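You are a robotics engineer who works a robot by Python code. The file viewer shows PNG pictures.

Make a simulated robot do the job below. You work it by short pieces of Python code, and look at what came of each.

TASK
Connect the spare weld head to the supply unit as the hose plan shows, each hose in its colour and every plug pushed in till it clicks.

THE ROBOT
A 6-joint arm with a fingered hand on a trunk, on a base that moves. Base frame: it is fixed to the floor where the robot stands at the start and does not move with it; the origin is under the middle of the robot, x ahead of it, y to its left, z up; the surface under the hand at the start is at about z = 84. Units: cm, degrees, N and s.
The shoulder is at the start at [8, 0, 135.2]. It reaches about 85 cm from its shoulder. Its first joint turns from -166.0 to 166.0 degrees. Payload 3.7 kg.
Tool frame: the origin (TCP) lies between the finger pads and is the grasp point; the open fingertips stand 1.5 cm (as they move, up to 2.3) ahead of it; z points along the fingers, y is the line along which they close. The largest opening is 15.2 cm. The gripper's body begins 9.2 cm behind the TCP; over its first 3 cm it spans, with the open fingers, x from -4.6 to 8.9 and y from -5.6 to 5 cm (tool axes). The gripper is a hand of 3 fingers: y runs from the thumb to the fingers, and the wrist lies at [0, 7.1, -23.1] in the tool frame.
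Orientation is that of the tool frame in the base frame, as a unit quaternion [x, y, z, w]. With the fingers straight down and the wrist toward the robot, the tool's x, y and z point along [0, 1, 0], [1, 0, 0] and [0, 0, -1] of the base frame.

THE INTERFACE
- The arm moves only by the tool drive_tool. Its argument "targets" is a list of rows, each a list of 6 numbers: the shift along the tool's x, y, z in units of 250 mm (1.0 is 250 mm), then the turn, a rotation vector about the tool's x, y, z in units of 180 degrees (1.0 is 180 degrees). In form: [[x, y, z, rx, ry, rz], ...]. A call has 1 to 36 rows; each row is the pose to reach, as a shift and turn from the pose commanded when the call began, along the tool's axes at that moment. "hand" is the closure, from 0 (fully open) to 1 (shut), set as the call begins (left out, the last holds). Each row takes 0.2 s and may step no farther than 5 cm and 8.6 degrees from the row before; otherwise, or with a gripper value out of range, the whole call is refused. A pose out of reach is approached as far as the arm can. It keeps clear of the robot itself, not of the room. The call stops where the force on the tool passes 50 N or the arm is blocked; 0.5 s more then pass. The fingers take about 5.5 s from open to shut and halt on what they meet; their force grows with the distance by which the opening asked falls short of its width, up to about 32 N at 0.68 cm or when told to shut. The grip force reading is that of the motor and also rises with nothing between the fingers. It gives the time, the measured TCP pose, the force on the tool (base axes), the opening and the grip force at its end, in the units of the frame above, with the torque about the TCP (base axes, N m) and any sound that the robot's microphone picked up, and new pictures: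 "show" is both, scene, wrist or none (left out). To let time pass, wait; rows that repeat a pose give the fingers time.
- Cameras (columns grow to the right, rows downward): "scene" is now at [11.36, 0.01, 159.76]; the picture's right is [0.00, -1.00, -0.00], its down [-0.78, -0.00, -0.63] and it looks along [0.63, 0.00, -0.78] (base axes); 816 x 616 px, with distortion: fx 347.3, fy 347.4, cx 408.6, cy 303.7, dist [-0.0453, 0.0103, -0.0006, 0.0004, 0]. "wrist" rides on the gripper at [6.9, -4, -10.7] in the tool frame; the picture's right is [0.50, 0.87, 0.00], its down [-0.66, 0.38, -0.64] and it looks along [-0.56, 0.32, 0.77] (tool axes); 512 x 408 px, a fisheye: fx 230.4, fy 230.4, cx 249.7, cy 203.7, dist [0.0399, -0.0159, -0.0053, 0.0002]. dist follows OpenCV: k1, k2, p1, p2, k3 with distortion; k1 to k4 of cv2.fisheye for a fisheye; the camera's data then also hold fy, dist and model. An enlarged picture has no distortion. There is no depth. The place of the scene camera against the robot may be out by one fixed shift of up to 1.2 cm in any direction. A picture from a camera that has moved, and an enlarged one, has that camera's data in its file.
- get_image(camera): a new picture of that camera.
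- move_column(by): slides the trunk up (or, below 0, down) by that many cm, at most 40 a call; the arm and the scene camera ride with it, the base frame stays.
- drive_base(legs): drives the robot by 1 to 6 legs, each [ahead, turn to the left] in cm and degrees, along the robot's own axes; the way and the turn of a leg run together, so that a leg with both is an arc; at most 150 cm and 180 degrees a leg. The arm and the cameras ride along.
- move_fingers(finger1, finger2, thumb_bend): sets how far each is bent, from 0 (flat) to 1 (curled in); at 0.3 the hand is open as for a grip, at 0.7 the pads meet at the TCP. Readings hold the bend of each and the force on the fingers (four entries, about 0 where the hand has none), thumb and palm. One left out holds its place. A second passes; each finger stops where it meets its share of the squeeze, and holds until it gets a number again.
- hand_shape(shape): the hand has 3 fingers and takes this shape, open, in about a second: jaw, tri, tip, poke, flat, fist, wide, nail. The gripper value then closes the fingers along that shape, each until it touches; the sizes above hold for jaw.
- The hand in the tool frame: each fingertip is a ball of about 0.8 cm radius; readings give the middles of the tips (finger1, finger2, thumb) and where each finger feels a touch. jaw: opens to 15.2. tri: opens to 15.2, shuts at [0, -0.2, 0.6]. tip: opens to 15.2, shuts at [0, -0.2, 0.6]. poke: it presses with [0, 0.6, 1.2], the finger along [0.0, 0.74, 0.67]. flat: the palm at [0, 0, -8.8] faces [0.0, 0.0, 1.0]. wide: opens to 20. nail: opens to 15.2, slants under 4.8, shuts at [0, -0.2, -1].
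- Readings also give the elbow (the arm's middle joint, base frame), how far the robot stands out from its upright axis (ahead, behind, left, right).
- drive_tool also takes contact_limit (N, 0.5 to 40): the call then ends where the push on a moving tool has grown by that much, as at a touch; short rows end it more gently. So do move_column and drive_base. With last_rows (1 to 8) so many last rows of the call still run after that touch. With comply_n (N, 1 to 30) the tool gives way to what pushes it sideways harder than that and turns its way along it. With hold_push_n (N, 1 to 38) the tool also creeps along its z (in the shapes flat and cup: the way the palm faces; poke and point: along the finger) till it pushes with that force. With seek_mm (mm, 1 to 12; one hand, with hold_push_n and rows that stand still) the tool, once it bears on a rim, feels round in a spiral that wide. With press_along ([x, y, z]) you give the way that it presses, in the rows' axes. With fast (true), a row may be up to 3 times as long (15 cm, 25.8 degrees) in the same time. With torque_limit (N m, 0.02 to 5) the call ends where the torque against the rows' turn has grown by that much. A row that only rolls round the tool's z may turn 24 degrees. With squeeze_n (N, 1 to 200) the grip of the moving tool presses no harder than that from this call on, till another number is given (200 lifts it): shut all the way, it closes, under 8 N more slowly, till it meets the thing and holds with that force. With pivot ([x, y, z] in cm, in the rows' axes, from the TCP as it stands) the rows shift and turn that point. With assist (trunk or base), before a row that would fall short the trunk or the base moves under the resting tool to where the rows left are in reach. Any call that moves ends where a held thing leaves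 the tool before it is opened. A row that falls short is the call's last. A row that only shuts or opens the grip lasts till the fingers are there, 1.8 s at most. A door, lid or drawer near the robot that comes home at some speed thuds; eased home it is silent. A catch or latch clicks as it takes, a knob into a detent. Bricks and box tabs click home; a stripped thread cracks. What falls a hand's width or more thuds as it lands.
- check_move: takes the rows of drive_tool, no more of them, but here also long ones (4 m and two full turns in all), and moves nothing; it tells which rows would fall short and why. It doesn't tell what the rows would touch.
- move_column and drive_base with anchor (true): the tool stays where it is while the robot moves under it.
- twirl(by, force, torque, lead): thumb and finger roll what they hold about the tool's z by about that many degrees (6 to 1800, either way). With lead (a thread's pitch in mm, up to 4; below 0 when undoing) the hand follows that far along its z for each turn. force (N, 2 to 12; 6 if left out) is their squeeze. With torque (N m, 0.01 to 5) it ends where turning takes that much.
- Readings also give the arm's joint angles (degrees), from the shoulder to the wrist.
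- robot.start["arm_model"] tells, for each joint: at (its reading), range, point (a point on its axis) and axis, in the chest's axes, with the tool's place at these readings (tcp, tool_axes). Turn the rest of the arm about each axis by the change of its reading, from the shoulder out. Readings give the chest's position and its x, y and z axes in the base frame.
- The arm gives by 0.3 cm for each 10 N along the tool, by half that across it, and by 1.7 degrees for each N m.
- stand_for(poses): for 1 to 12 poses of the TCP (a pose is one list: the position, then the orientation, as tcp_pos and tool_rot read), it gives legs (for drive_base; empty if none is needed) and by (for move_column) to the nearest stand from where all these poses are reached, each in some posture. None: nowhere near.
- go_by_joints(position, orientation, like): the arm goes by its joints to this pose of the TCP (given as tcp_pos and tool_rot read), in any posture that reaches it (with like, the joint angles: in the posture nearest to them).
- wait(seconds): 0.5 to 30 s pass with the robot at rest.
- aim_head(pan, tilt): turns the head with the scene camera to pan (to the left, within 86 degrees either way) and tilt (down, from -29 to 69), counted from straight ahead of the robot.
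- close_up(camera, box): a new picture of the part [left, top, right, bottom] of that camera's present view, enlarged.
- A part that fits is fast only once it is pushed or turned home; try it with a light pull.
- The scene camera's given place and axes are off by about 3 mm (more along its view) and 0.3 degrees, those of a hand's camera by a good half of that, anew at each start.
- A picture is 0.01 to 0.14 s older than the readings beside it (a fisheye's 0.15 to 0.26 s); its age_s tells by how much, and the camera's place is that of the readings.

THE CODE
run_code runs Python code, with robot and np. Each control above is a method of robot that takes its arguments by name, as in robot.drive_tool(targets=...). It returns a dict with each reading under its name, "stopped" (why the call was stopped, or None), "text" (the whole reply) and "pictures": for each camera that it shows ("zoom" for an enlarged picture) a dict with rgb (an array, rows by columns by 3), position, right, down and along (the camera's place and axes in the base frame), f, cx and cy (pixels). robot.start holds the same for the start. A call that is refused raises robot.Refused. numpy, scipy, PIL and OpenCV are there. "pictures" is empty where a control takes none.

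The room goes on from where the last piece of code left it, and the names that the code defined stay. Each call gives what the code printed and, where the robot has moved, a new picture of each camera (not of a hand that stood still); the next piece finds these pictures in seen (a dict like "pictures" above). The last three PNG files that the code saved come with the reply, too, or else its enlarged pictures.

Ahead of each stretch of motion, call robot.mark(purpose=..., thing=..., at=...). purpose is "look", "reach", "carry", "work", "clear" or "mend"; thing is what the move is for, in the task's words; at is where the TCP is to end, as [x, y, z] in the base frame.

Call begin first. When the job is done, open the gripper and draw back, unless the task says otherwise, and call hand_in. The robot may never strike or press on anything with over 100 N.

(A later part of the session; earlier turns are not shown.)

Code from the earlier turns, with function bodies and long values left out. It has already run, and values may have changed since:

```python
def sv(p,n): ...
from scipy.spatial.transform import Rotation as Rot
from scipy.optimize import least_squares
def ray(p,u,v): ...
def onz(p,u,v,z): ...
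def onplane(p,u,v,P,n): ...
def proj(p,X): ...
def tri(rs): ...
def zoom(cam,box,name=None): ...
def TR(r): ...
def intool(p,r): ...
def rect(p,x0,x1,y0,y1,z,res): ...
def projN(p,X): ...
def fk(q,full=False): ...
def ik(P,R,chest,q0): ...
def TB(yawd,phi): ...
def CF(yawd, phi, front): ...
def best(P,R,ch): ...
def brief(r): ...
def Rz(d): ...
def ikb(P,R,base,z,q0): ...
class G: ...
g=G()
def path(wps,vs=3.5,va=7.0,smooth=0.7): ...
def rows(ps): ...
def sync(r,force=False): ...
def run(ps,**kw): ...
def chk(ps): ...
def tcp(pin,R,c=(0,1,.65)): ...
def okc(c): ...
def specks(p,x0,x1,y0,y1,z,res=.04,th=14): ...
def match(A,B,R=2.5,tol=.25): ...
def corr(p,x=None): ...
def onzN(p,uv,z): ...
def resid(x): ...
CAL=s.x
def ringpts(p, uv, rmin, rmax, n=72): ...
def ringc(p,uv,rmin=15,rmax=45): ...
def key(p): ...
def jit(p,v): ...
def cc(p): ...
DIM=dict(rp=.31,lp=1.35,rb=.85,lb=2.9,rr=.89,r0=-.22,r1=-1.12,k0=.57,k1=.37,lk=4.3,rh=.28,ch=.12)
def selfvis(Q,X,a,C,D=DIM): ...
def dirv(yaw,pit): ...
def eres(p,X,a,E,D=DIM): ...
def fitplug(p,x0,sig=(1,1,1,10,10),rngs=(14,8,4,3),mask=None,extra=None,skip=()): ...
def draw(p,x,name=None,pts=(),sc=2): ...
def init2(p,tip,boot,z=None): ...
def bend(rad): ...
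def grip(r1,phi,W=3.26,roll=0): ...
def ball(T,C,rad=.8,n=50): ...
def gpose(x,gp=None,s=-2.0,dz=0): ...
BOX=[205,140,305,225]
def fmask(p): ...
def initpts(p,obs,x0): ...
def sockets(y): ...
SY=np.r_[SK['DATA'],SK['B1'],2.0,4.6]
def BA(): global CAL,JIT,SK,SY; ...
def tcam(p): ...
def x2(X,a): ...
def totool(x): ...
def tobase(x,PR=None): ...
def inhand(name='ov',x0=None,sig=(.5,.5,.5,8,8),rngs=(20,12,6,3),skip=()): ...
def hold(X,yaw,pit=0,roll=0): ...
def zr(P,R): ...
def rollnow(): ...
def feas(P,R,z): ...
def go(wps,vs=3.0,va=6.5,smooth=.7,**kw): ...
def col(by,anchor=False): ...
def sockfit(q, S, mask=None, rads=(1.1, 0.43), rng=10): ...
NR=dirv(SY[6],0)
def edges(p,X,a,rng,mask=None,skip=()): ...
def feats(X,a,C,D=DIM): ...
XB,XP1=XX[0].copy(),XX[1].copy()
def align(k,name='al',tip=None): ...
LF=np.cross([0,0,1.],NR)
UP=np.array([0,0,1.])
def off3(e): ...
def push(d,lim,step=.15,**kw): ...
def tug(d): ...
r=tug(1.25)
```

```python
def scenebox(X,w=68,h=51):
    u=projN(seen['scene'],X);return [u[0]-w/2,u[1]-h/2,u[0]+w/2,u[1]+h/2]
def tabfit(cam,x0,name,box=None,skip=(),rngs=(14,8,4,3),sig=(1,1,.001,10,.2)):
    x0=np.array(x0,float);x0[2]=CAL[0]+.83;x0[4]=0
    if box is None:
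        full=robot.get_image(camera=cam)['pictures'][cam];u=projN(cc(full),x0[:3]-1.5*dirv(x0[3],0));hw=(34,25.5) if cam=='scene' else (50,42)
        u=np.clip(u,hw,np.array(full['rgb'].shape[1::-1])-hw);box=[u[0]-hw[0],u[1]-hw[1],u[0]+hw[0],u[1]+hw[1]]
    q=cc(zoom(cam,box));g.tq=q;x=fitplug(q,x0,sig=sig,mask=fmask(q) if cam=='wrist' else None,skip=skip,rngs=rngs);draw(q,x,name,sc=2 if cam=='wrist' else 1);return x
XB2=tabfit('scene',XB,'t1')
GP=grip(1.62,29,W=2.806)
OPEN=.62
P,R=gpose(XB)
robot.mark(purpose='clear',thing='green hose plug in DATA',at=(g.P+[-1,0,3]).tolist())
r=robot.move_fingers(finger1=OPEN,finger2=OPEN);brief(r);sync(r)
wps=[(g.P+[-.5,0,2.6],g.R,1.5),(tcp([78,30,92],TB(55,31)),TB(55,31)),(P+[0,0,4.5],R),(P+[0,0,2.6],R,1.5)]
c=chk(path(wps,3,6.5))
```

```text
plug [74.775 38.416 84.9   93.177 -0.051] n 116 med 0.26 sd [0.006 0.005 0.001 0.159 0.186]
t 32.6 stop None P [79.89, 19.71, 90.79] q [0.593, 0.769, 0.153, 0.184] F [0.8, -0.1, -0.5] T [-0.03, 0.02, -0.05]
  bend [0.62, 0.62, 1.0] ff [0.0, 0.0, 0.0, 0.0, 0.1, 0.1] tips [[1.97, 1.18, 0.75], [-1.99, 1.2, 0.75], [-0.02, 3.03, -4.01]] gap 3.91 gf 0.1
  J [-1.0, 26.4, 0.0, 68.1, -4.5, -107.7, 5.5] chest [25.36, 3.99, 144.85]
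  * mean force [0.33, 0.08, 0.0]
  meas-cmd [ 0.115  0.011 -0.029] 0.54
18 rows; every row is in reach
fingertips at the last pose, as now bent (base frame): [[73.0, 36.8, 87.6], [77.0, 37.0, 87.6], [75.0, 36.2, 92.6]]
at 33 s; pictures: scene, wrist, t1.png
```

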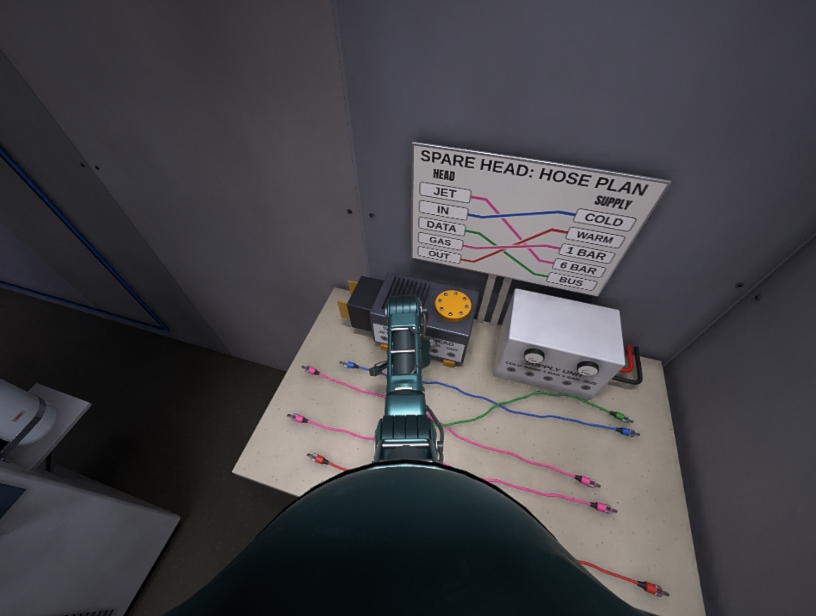

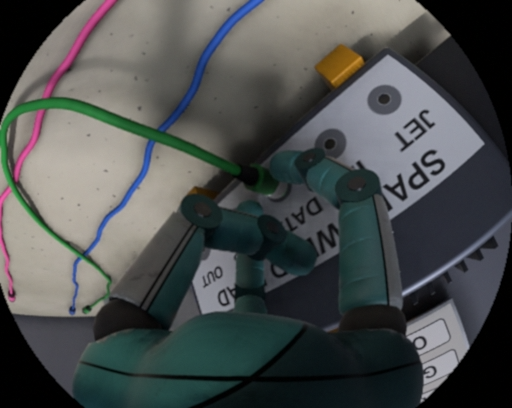

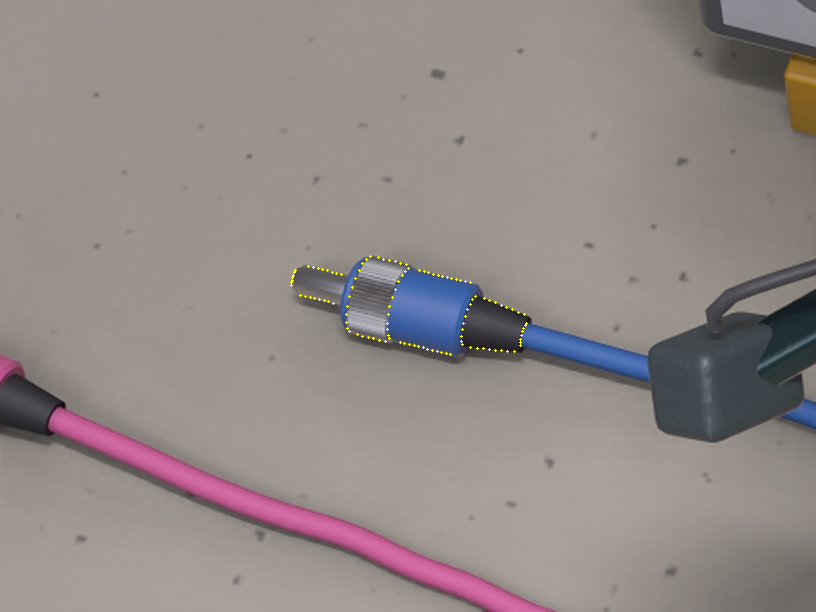

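```python
ZG=85.17
def gp_(x,gp=None): return gpose(x,gp,s=-2.1,dz=ZG-x[2])
xb_=(XB+XB2)/2;P,R=gp_(xb_)
robot.mark(purpose='reach',thing='blue hose, left plug',at=P.tolist())
r=go([(g.P+[-.5,0,2.6],g.R,1.5),(tcp([78,30,92],TB(55,31)),TB(55,31)),(P+[0,0,4.0],R),(P+[0,0,1.2],R,1.2),(P,R,.5)])
x=tabfit('wrist',xb_,'t2',box=BOX);print(gp_(x)[0]-TR(r)[0])
```

```text
t 37.2 stop None P [74.97, 35.5, 85.15] q [-0.024, 0.967, 0.252, -0.007] F [0.1, -0.3, 0.9] T [-0.01, 0.02, 0.0]
  bend [0.62, 0.62, 1.0] ff [0.0, 0.1, 0.0, 0.1, 0.0, 0.0] tips [[1.97, 1.18, 0.75], [-2.0, 1.14, 0.55], [-0.02, 3.03, -4.01]] gap 3.84 gf 0.1
  J [-11.4, 43.9, 0.0, 21.9, -10.1, -71.1, -59.9] chest [25.39, 4.01, 144.85]
  * joints allow a turn about the tool's z of [0.0, -100.0]
  meas-cmd [ 0.045  0.186 -0.17 ] 0.3
  plug [74.71  38.214 84.9   92.029 -1.17 ] n 92 med 0.43 sd [0.005 0.007 0.001 0.122 0.117]
[-0.15  -0.393  0.17 ]
at 37 s; pictures: scene, wrist, t2.png
```

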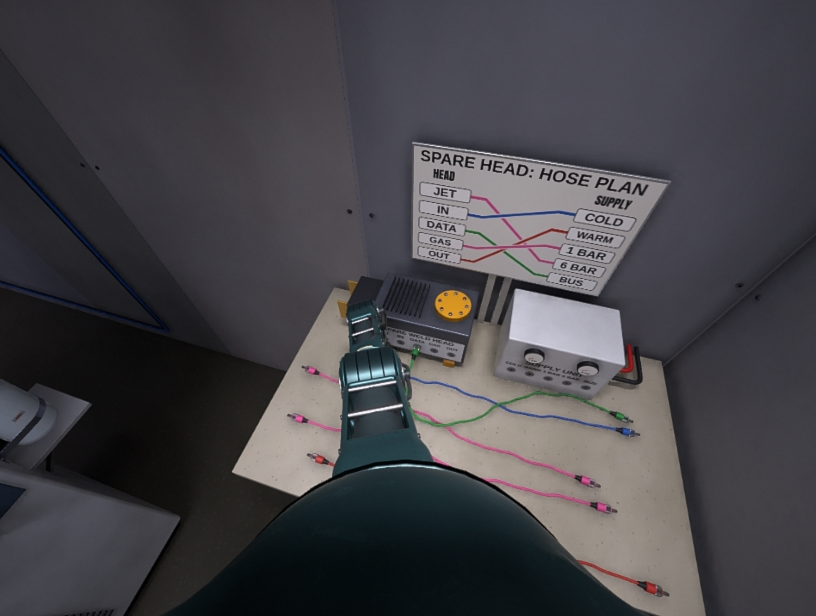

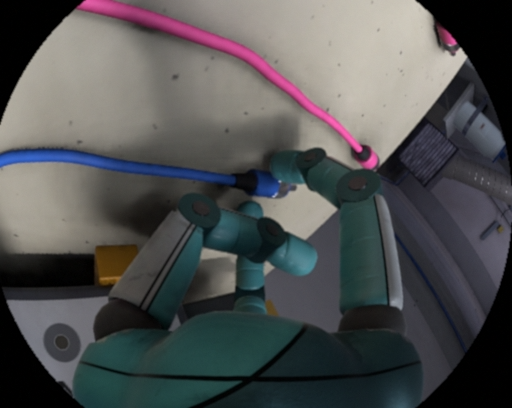

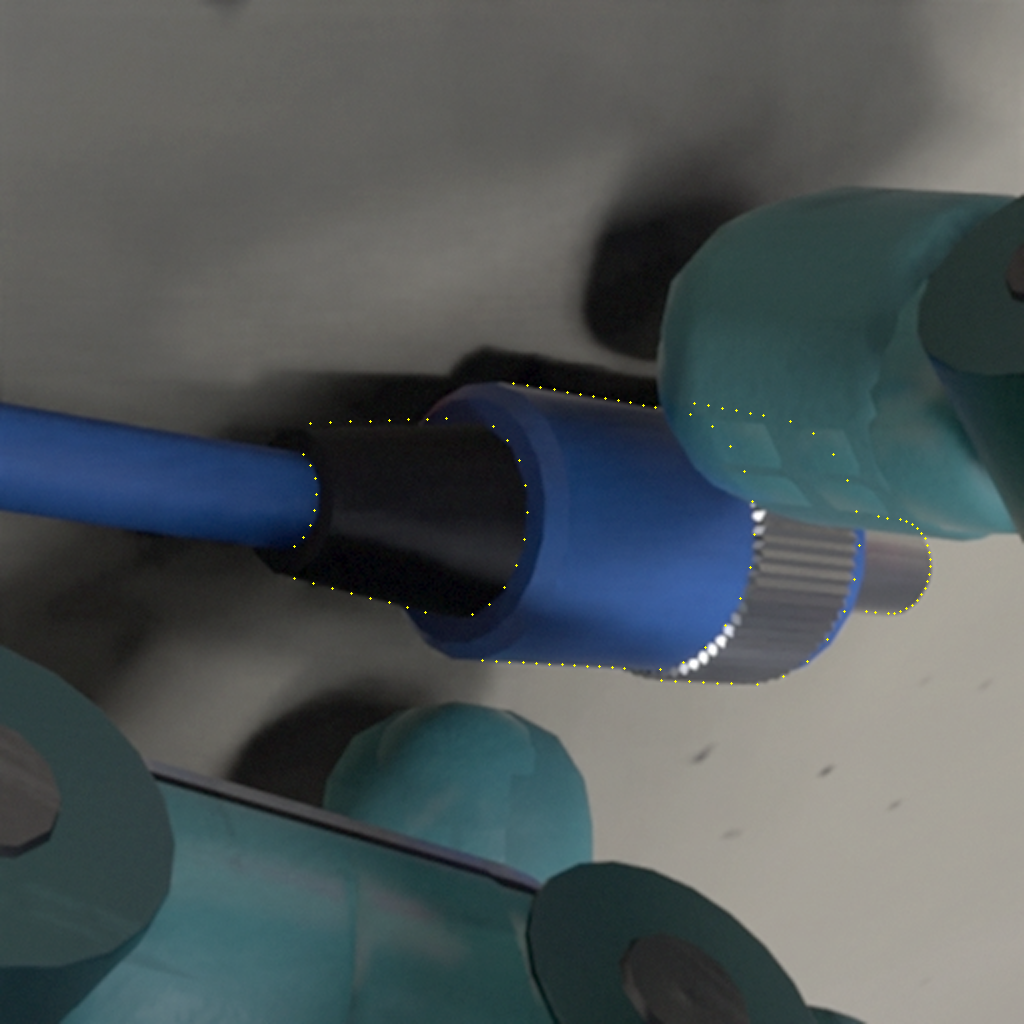

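```python
r=robot.move_fingers(finger1=0.72,finger2=0.72);brief(r);sync(r)
inhand('h1',x0=totool(xb_),skip=('ak',))
```

```text
t 38.0 stop None P [75.11, 35.37, 85.43] q [-0.026, 0.967, 0.252, -0.007] F [-1.3, -0.2, 3.5] T [0.01, -0.01, 0.0]
  bend [0.65, 0.65, 1.0] ff [10.4, 11.2, 0.0, 0.1, 0.0, 0.1] tips [[1.4, 0.83, 0.81], [-1.39, 0.83, 0.79], [-0.02, 3.03, -4.01]] gap 3.97 gf 10.1
  J [-11.4, 43.9, 0.0, 22.3, -10.1, -71.4, -60.0] chest [25.36, 3.95, 144.87]
  * mean force [-0.53, -0.13, 1.99]
  * touch [[0.87, 0.75, 0.91], [-0.89, 0.76, 1.0], None]
  meas-cmd [0.185 0.056 0.11 ] 0.22
  plug [-0.078  2.402  1.985 91.174 29.552] n 62 med 0.21 sd [0.009 0.009 0.014 0.207 0.142]
   tips [-1.973 -1.933] mid [-1.953  0.05   0.255] touch [array([-1.983,  0.914,  0.111]), array([-1.899, -0.846,  0.055])]
   base [75.022 38.435 84.87  92.066 -0.345]
at 38 s; pictures: scene, wrist, h1.png
```

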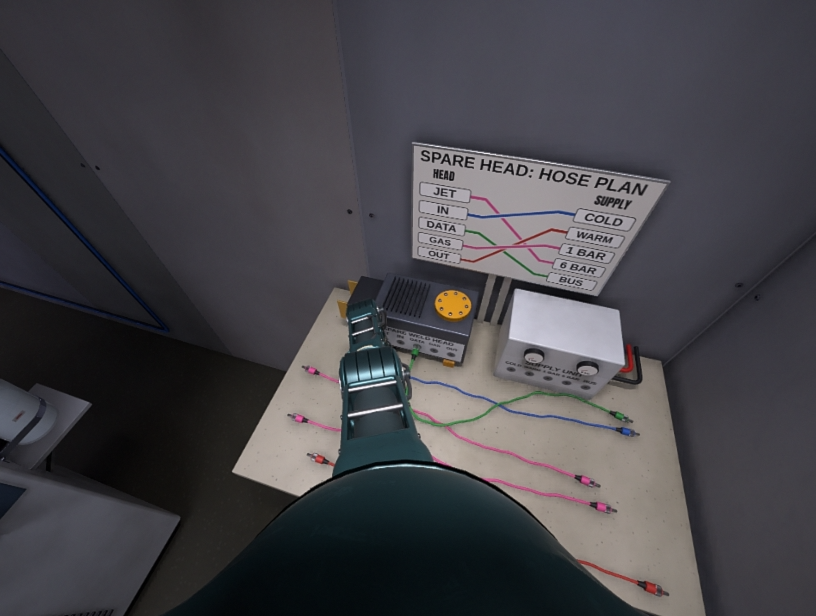

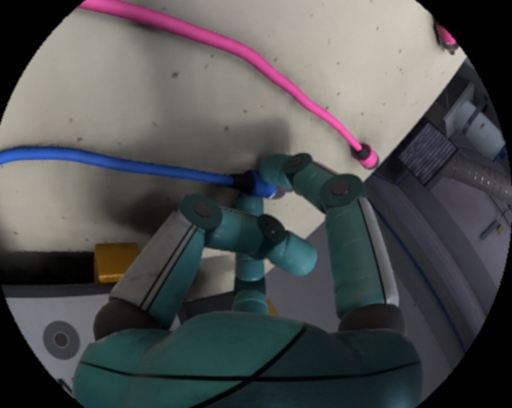

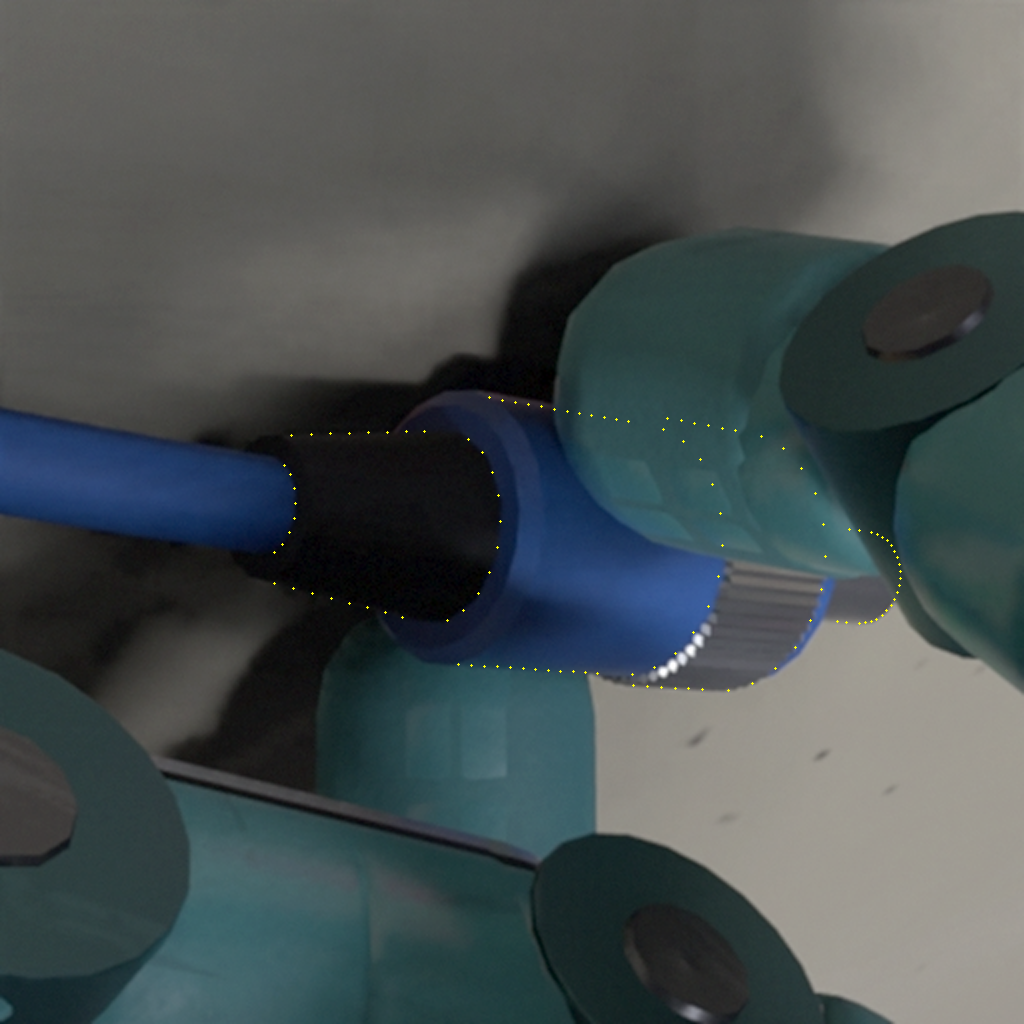

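```python
def pre(k,d,roll=0,dz=0,dl=0,dy=0): return hold(SK[k]-(DIM['lp']+d)*NR+dz*UP+dl*LF,SY[6]+dy,0,roll)
robot.mark(purpose='carry',thing='blue hose plug to IN on the weld head',at=pre('IN',.7,-3)[0].tolist())
r=go([(g.P+[0,0,3],g.R,1.5),hold([76.5,33,90],50,0,-3),pre('IN',3.2,-3,0,1.0,5),pre('IN',1.2,-3)+(1.2,),pre('IN',.7,-3)+(.3,)])
inhand(None,skip=('ak',));align('IN','al1')
```

```text
t 42.6 stop None P [77.94, 24.62, 90.46] q [0.657, 0.709, 0.163, 0.197] F [-0.8, -0.6, 0.3] T [0.01, 0.01, -0.02]
  bend [0.65, 0.65, 1.0] ff [9.5, 9.5, 0.0, 0.1, 0.1, 0.1] tips [[1.4, 0.83, 0.81], [-1.47, 0.79, 0.86], [-0.02, 3.03, -4.01]] gap 3.97 gf 9.6
  J [-8.1, 25.5, 0.0, 68.7, 0.8, -105.5, 23.3] chest [25.51, 4.04, 144.86]
  * touch [[0.89, 0.8, 0.84], [-0.87, 0.71, 0.89], None]
  * joints allow a turn about the tool's z of [150.0, -200.0]
  meas-cmd [ 0.149 -0.019 -0.148] 0.44
  plug [-0.046  2.443  1.96  88.558 26.953] n 68 med 0.43 sd [0.011 0.011 0.014 0.293 0.234]
   tips [-1.927 -2.004] mid [-1.965  0.052  0.263] touch [array([-1.951,  0.977,  0.265]), array([-2.048, -0.78 ,  0.159])]
   base [81.031 24.723 89.957  4.822  2.368]
  tip px [439.    289.464] tool by cam - reading [-0.003  0.208  0.06 ] - cmd [ 0.145  0.189 -0.087]
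  sock [ 0.081 -0.033  1.12   0.439] 37 0.32
  socket - tip (gap, left, up) [ 0.529 -0.218 -0.024] yaw err 2.82 pitch 2.25
at 43 s; pictures: scene, wrist, al1.png
```

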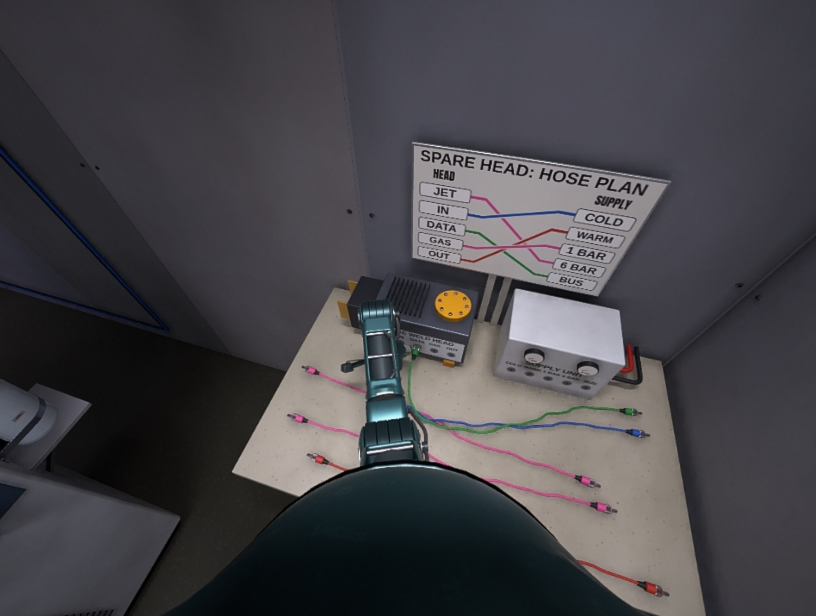

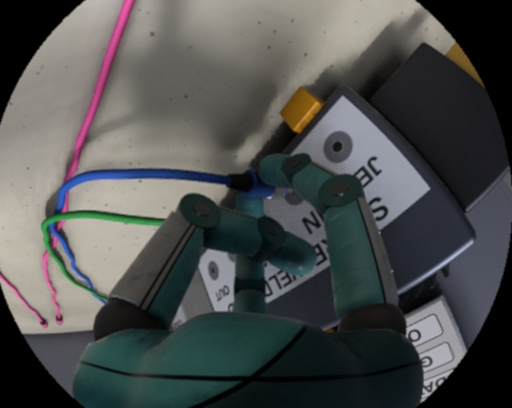

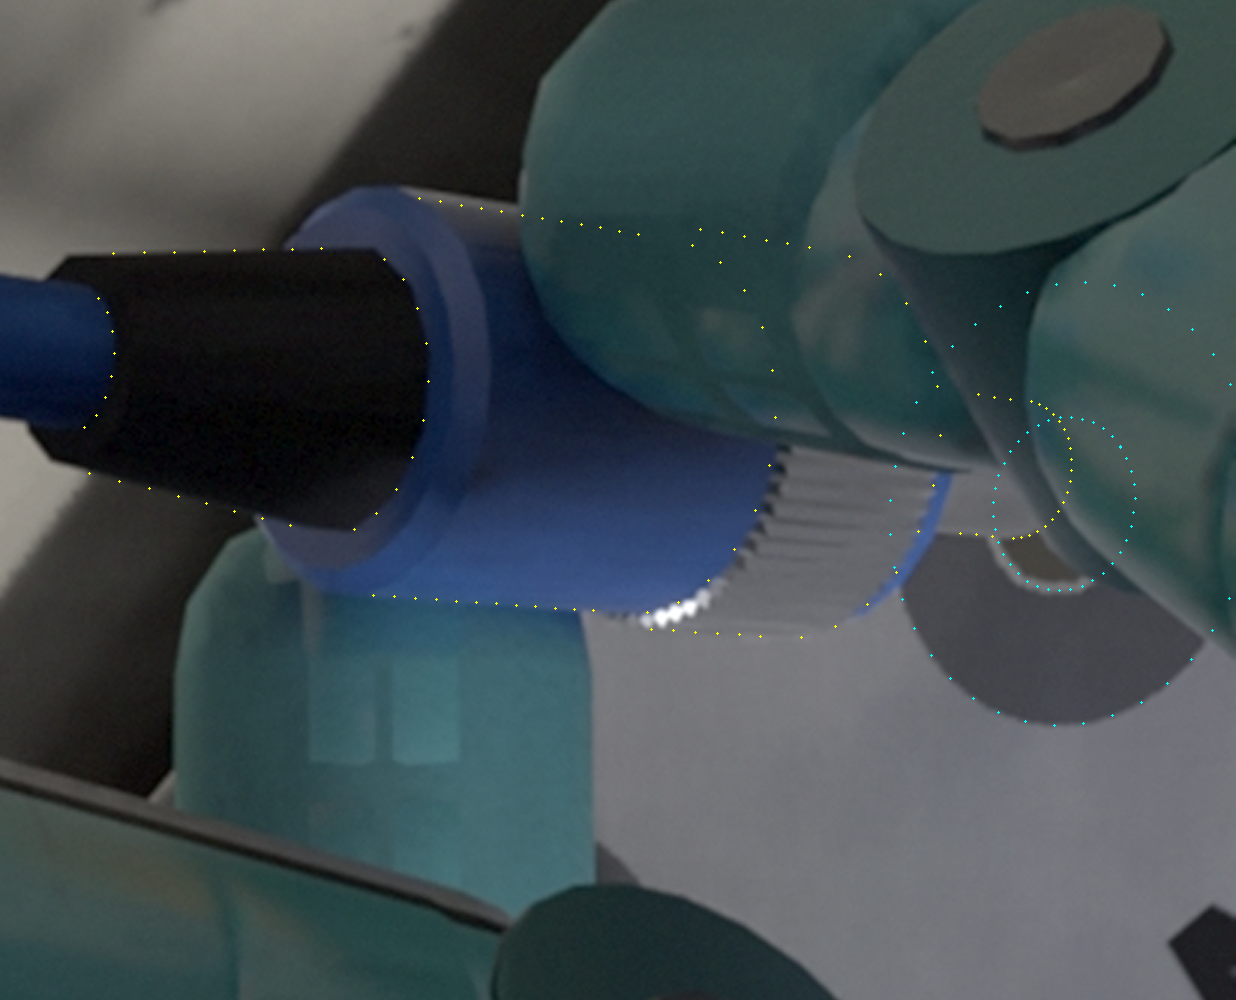

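```python
FULL={'DATA'}
def locate(k,extra=()):
    ky=key(g.p);JIT.pop(ky,None);full=robot.get_image(camera='wrist')['pictures']['wrist'];ob=[]
    uv,_,_=sockfit(cc(g.p),SK[k],fmask(g.p),rads=(1.112,.438),rng=16);ob.append((g.p,SK[k],uv))
    for n in extra:
        u=projN(cc(full),SK[n]);u=np.clip(u,[43,40],[469,368]);p=zoom('wrist',[u[0]-43,u[1]-40,u[0]+43,u[1]+40])
        uv,_,_=sockfit(cc(p),SK[n],fmask(p),rads=(1.112,.438),rng=10);ob.append((p,SK[n],uv))
    def f(v):
        o=[]
        for p,S,uv in ob: a,d=ray(jit(corr(p),v),*uv);o.append(np.cross(S-a,d)/.012)
        return np.r_[np.concatenate(o),v[:3]/.08,v[3:]/.06]
    s=least_squares(f,np.zeros(6),loss='soft_l1',f_scale=2);JIT[ky]=s.x;print('  jit',s.x,'res',np.linalg.norm(s.fun[:-6].reshape(-1,3),axis=1)*.012)
locate('IN',('JET','OUT'));align('IN','al1')
def fixpose(gap,k=1.0):
    a=dirv(*g.xb[3:]);rv=np.cross(a,NR)*k;Rc=Rot.from_rotvec(rv).as_matrix()
    tp=g.h[:3]+DIM['lp']*dirv(*g.h[3:]);T=g.P+g.R@tp+off3(g.e-[gap,0,0]);R=Rc@g.R
    return T-R@tp,R
robot.mark(purpose='work',thing='blue hose plug into IN',at=(g.P+2*NR).tolist())
r=go([fixpose(.25,.8)+(.12,)])
inhand(None,rngs=(8,5,3),skip=('ak',));locate('IN',('JET','OUT'));align('IN','al2')
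```

```text
sock [ 0.08  -0.034  1.12   0.439] 37 0.3
  sock [ 0.104 -0.042  1.121  0.442] 120 0.4
  sock [-0.016 -0.021  1.119  0.436] 120 0.5
  jit [ 0.091 -0.12  -0.011  0.032 -0.003 -0.003] res [0.004 0.005 0.006]
  tip px [439.    289.464] tool by cam - reading [0.088 0.091 0.046] - cmd [ 0.236  0.072 -0.102]
  sock [ 0.008 -0.004  1.117  0.44 ] 37 0.26
  socket - tip (gap, left, up) [ 0.442 -0.171  0.019] yaw err 2.81 pitch 2.25
t 44.0 stop None P [78.13, 24.82, 90.74] q [0.675, 0.698, 0.148, 0.189] F [-0.8, -0.4, -0.2] T [-0.01, -0.02, 0.02]
  bend [0.65, 0.65, 1.0] ff [9.7, 9.6, 0.1, 0.0, 0.0, 0.0] tips [[1.4, 0.83, 0.81], [-1.47, 0.79, 0.86], [-0.02, 3.03, -4.01]] gap 3.97 gf 9.9
  J [-7.8, 27.6, 0.0, 66.1, 2.0, -106.5, 25.7] chest [25.51, 4.04, 144.86]
  * touch [[0.79, 0.76, 0.97], [-0.91, 0.8, 0.95], None]
  * joints allow a turn about the tool's z of [140.0, -200.0]
  meas-cmd [ 0.129  0.17  -0.026] 0.24
  plug [-0.022  2.469  1.936 87.696 26.024] n 65 med 0.35 sd [0.014 0.017 0.014 0.416 0.406]
   tips [-1.914 -2.032] mid [-1.973  0.054  0.262] touch [array([-1.929,  0.88 ,  0.134]), array([-1.963, -0.82 ,  0.139])]
   base [81.215 24.816 90.168  3.182  1.369]
  sock [ 0.038 -0.063  1.121  0.431] 20 0.1
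  sock [ 0.028 -0.084  1.117  0.44 ] 120 0.46
  sock [-0.038 -0.037  1.117  0.433] 120 0.56
  jit [ 0.055 -0.055  0.041  0.071 -0.007 -0.011] res [0.017 0.014 0.01 ]
  tip px [442.937 290.042] tool by cam - reading [ 0.159 -0.14  -0.   ] - cmd [ 0.288  0.03  -0.027]
  sock [0.023 0.001 1.119 0.429] 20 0.13
  socket - tip (gap, left, up) [ 0.187  0.033 -0.133] yaw err 1.14 pitch 1.43
at 45 s; pictures: scene, wrist, al1.png, al2.png
```

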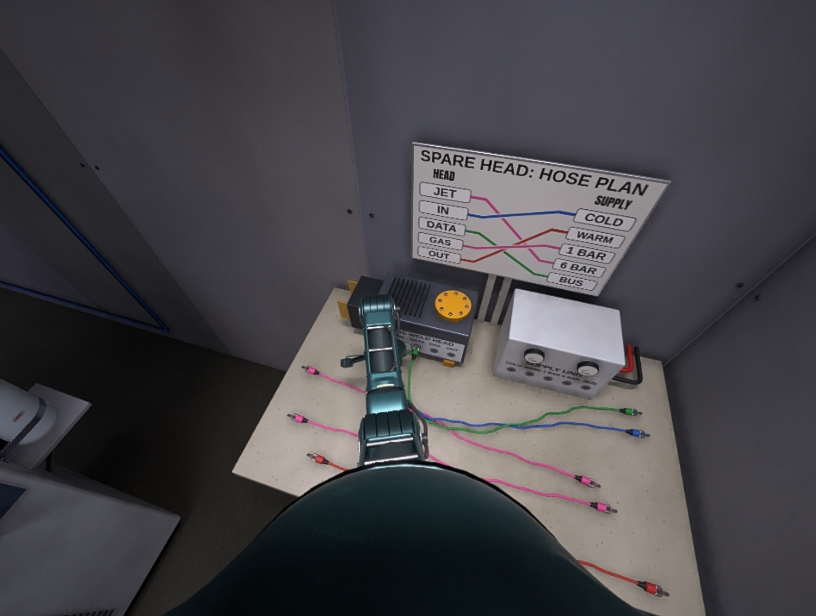

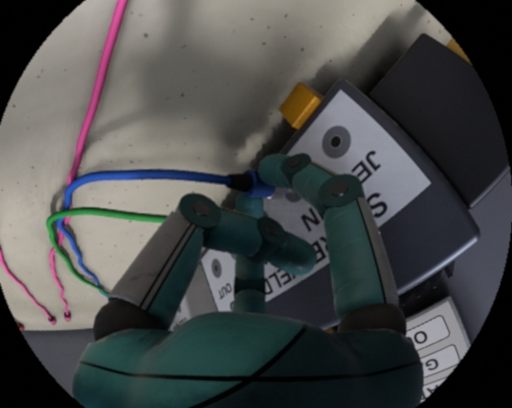

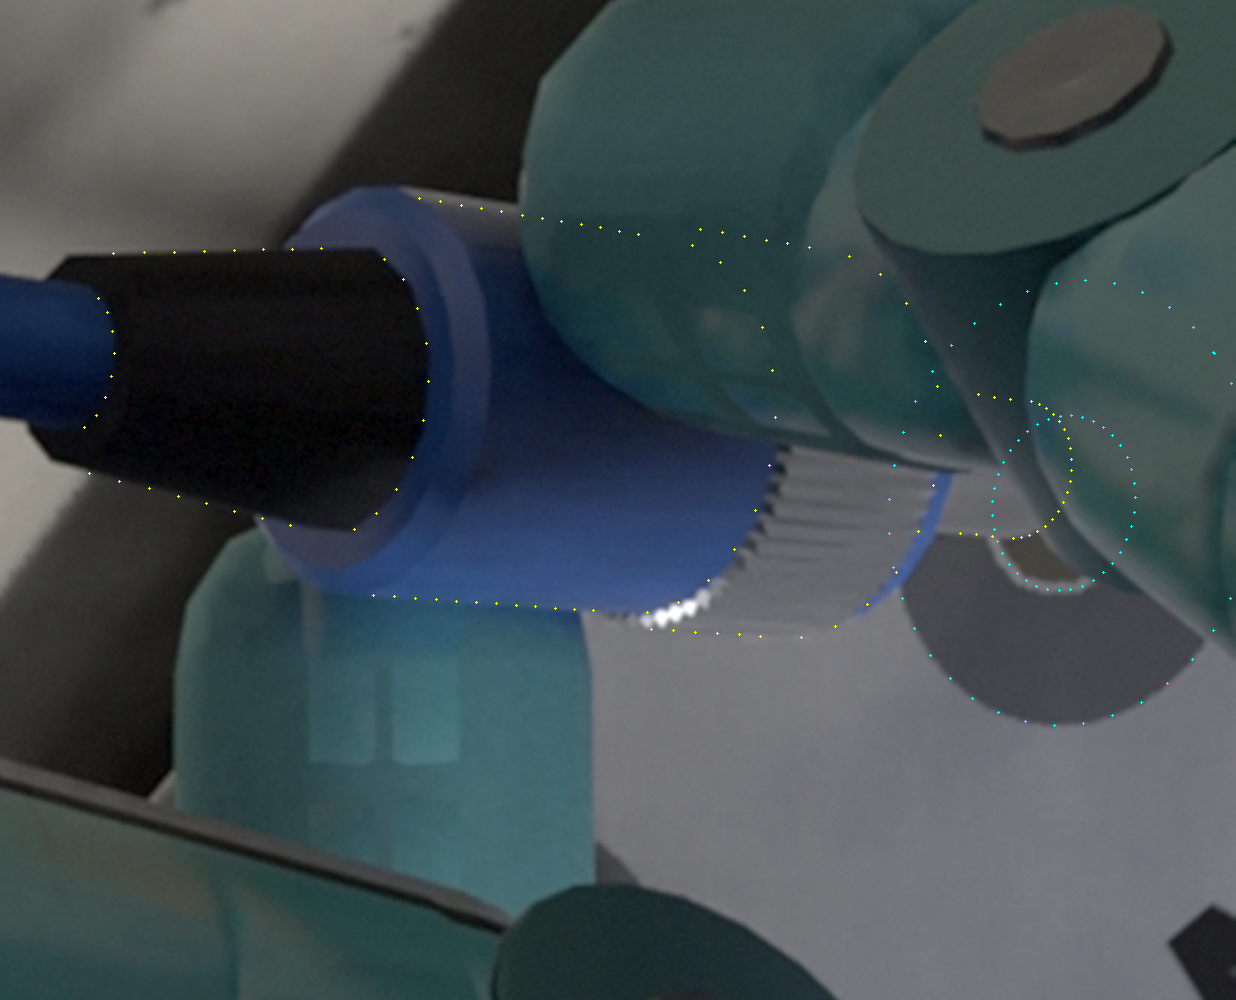

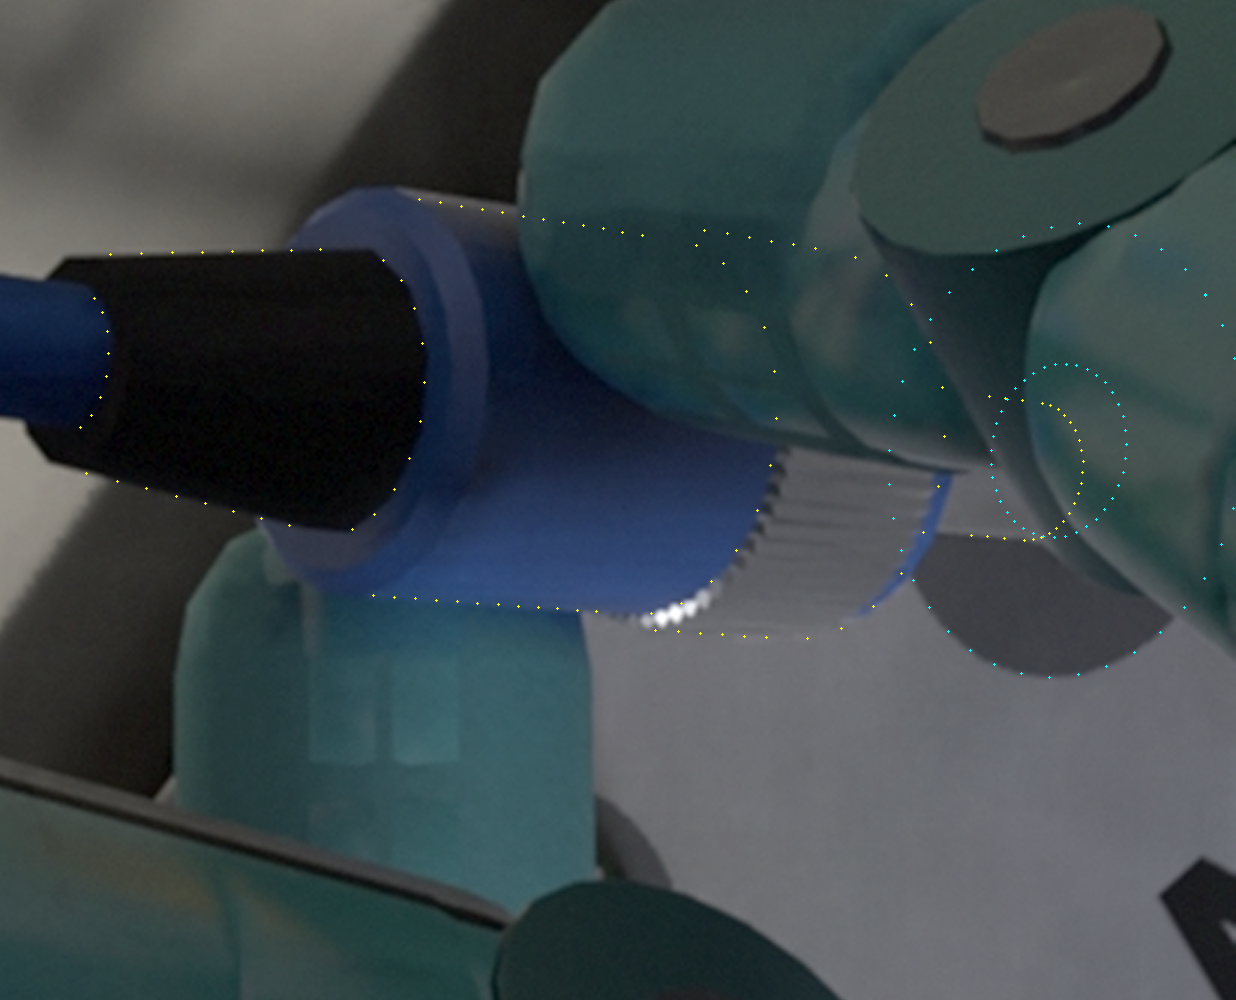

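```python
def insert(e,k,rot=0):
    g.e=np.array(e,float);P0=g.P.copy();m0=TR(g.r)[0];b=m0-g.P
    Pa,Ra=fixpose(min(e[0],.25)-.05,rot)
    ps=path([(Pa,Ra,.2)]);d0=min(e[0],.25)-.05
    ps+=[(Pa+NR*d,Ra) for d in np.r_[.08,np.linspace(.2,d0+.8,5)]]
    r=run(ps,contact_limit=5)
    dep=(TR(r)[0]-b-Pa)@NR-d0;print('  depth',round(dep,2))
    if r['stopped']: g.R=Ra;g.P=Pa+NR*(dep+d0)
    if dep<.55 or (r['wrist_force'][0]<-3.5 and dep<.7): print('NOT IN');return False
    r=push((2.35-min(dep,.8))*NR,20,step=.22)
    if 'snap' not in str(r.get('heard')): print('NO SNAP');return False
    r=tug(1.3 if not r['stopped'] else .7);FULL.add(k);return True
ok=insert([.2,.05,-.11],'IN',.4)
inhand(None,rngs=(14,8,5,3),skip=('ak','tip','pin'));align('IN','al3')
```

```text
t 46.9 stop None P [78.89, 24.81, 90.49] q [0.679, 0.696, 0.144, 0.184] F [-4.6, 0.1, -0.1] T [-0.03, -0.03, 0.01]
  bend [0.65, 0.65, 1.0] ff [10.8, 11.1, 0.0, 0.0, 0.0, 0.0] tips [[1.28, 0.81, 0.78], [-1.47, 0.79, 0.86], [-0.02, 3.03, -4.01]] gap 3.96 gf 11.4
  J [-7.2, 29.8, 0.0, 61.9, 2.5, -105.2, 25.5] chest [25.34, 3.97, 144.88]
  * touch [[0.79, 0.82, 0.92], [-0.86, 0.85, 0.86], None]
  * joints allow a turn about the tool's z of [140.0, -200.0]
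  meas-cmd [-0.114  0.041 -0.21 ] 0.36
  depth 0.55
NOT IN
  plug [-0.062  2.481  1.952 87.124 24.743] n 57 med 0.27 sd [0.015 0.014 0.017 0.436 0.341]
   tips [-1.945 -2.055] mid [-2.     0.052  0.325] touch [array([-1.899,  0.935,  0.261]), array([-1.973, -0.715,  0.294])]
   base [81.985 24.742 89.872  3.321  1.881]
  tip px [443.194 292.468] tool by cam - reading [0.028 0.087 0.096] - cmd [-0.086  0.128 -0.114]
  sock [ 0.139 -0.068  1.124  0.432] 34 0.23
  socket - tip (gap, left, up) [-0.456  0.014 -0.013] yaw err 1.29 pitch 1.92
at 47 s; pictures: scene, wrist, al3.png
```

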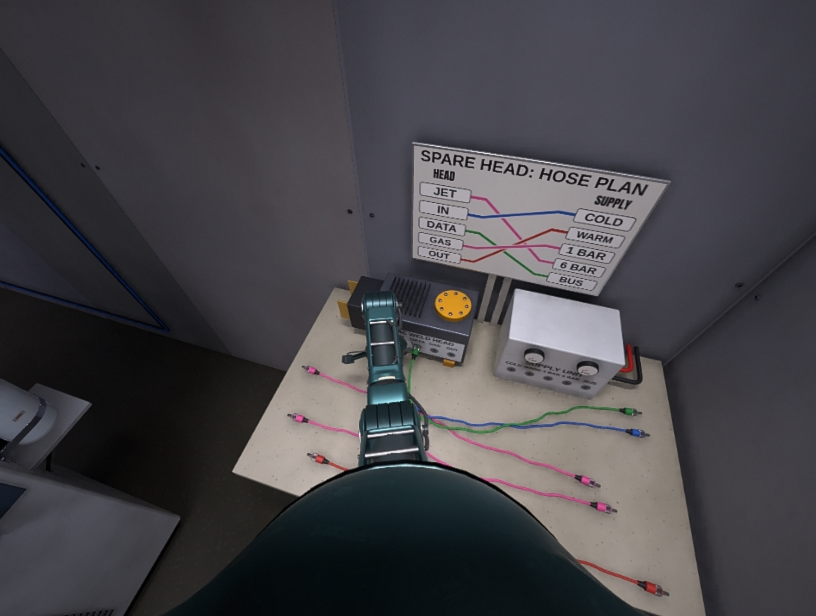

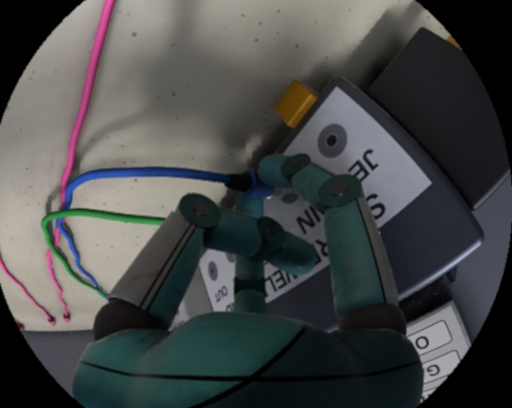

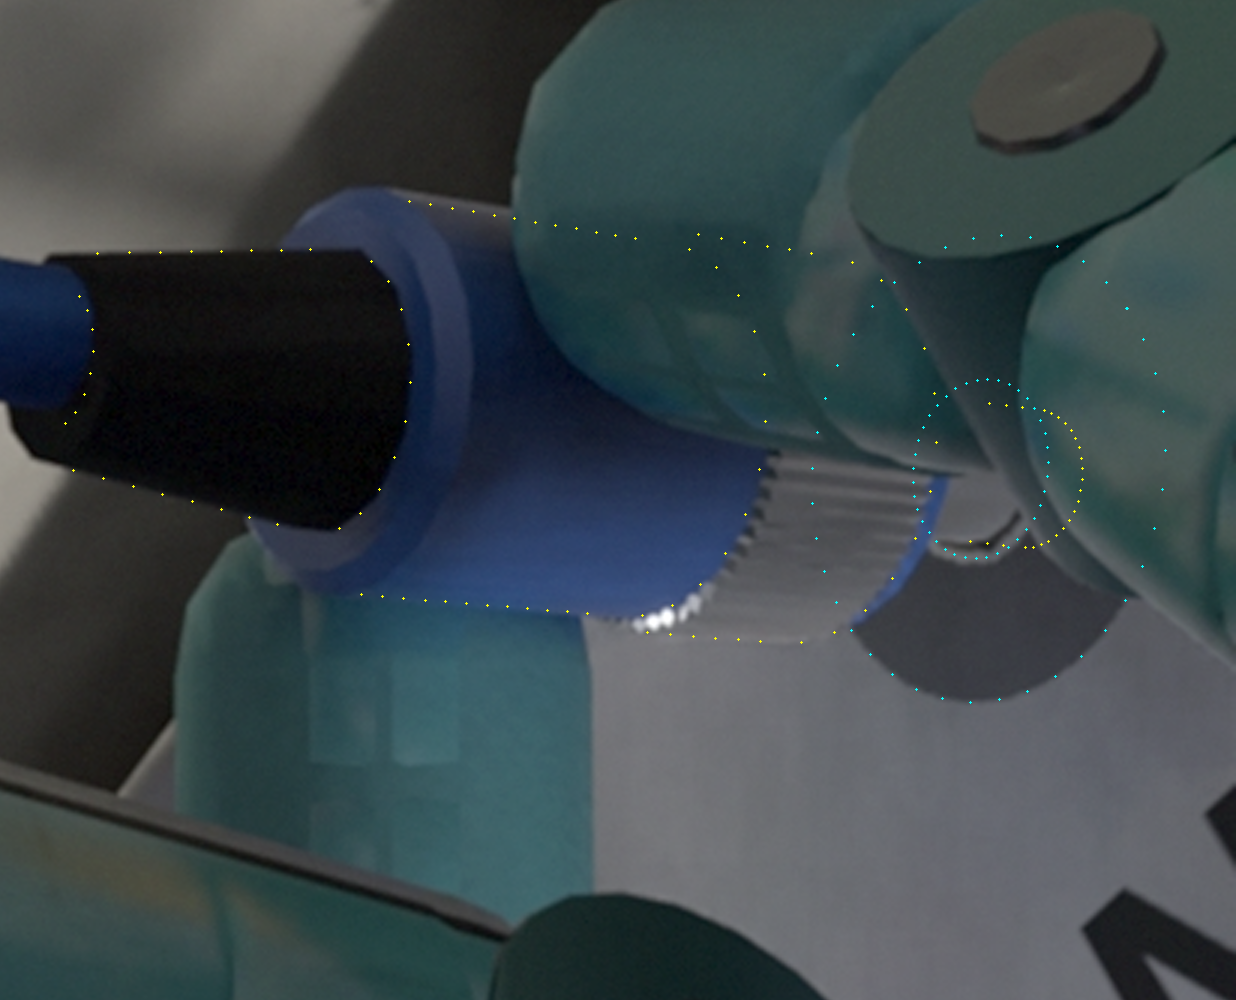

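```python
def home(k,d=1.55,lat=(0,0)):
    r=push(d*NR+lat[0]*LF+lat[1]*UP,20,step=.22)
    if 'snap' not in str(r.get('heard')): print('NO SNAP');return False
    r=tug(.4-r['wrist_force'][0]*.065);FULL.add(k);return True
ok=home('IN',1.55,(0,.08))
inhand(None,rngs=(14,8,5,3),skip=('ak','tip','pin'));align('IN','al3')
zoom('scene',[590,385,680,455],'z2')
```

```text
t 49.1 stop None P [79.89, 24.81, 90.67] q [0.679, 0.697, 0.141, 0.183] F [-11.2, -0.7, 0.9] T [-0.03, 0.01, -0.03]
  bend [0.66, 0.65, 1.0] ff [13.7, 14.1, 0.0, 0.0, 0.0, 0.0] tips [[1.28, 0.81, 0.78], [-1.47, 0.79, 0.86], [-0.02, 3.03, -4.01]] gap 3.93 gf 13.9
  J [-6.6, 32.9, 0.0, 56.4, 2.4, -103.3, 24.7] chest [25.19, 3.97, 144.87]
  * touch [[0.85, 0.82, 0.84], [-0.94, 0.84, 0.91], None]
  * joints allow a turn about the tool's z of [140.0, -200.0]
  * heard snap
  meas-cmd [-0.663 -0.012 -0.11 ] 0.66
  went 1.55 of 1.55
t 50.5 stop None P [79.75, 24.71, 90.7] q [0.68, 0.695, 0.145, 0.185] F [3.5, -0.5, -0.2] T [-0.01, -0.02, -0.01]
  bend [0.65, 0.64, 1.0] ff [8.8, 9.5, 0.1, 0.1, 0.1, 0.0] tips [[1.39, 0.8, 0.8], [-1.47, 0.79, 0.86], [-0.02, 3.03, -4.01]] gap 3.97 gf 8.9
  J [-6.9, 31.1, 0.0, 59.9, 2.3, -104.1, 25.2] chest [25.5, 4.04, 144.83]
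  * mean force [2.91, -0.35, 0.56]
  * touch [[0.77, 0.8, 0.93], [-0.92, 0.83, 0.88], None]
  * joints allow a turn about the tool's z of [140.0, -200.0]
  meas-cmd [ 0.324 -0.073 -0.08 ] 0.21
  plug [-0.041  2.451  1.949 88.197 26.836] n 58 med 0.38 sd [0.013 0.014 0.014 0.382 0.334]
   tips [-1.951 -2.013] mid [-1.982  0.053  0.251] touch [array([-1.91 ,  0.863,  0.175]), array([-1.953, -0.827,  0.209])]
   base [82.819 24.654 90.079  2.04   0.034]
  tip px [440.236 289.39 ] tool by cam - reading [0.083 0.225 0.014] - cmd [ 0.407  0.152 -0.066]
  sock [ 0.103 -0.015  1.129  0.396] 34 0.36
  socket - tip (gap, left, up) [-1.348 -0.02  -0.047] yaw err 0.07 pitch 0.11
at 50 s; pictures: scene, wrist, al3.png, z2.png
```

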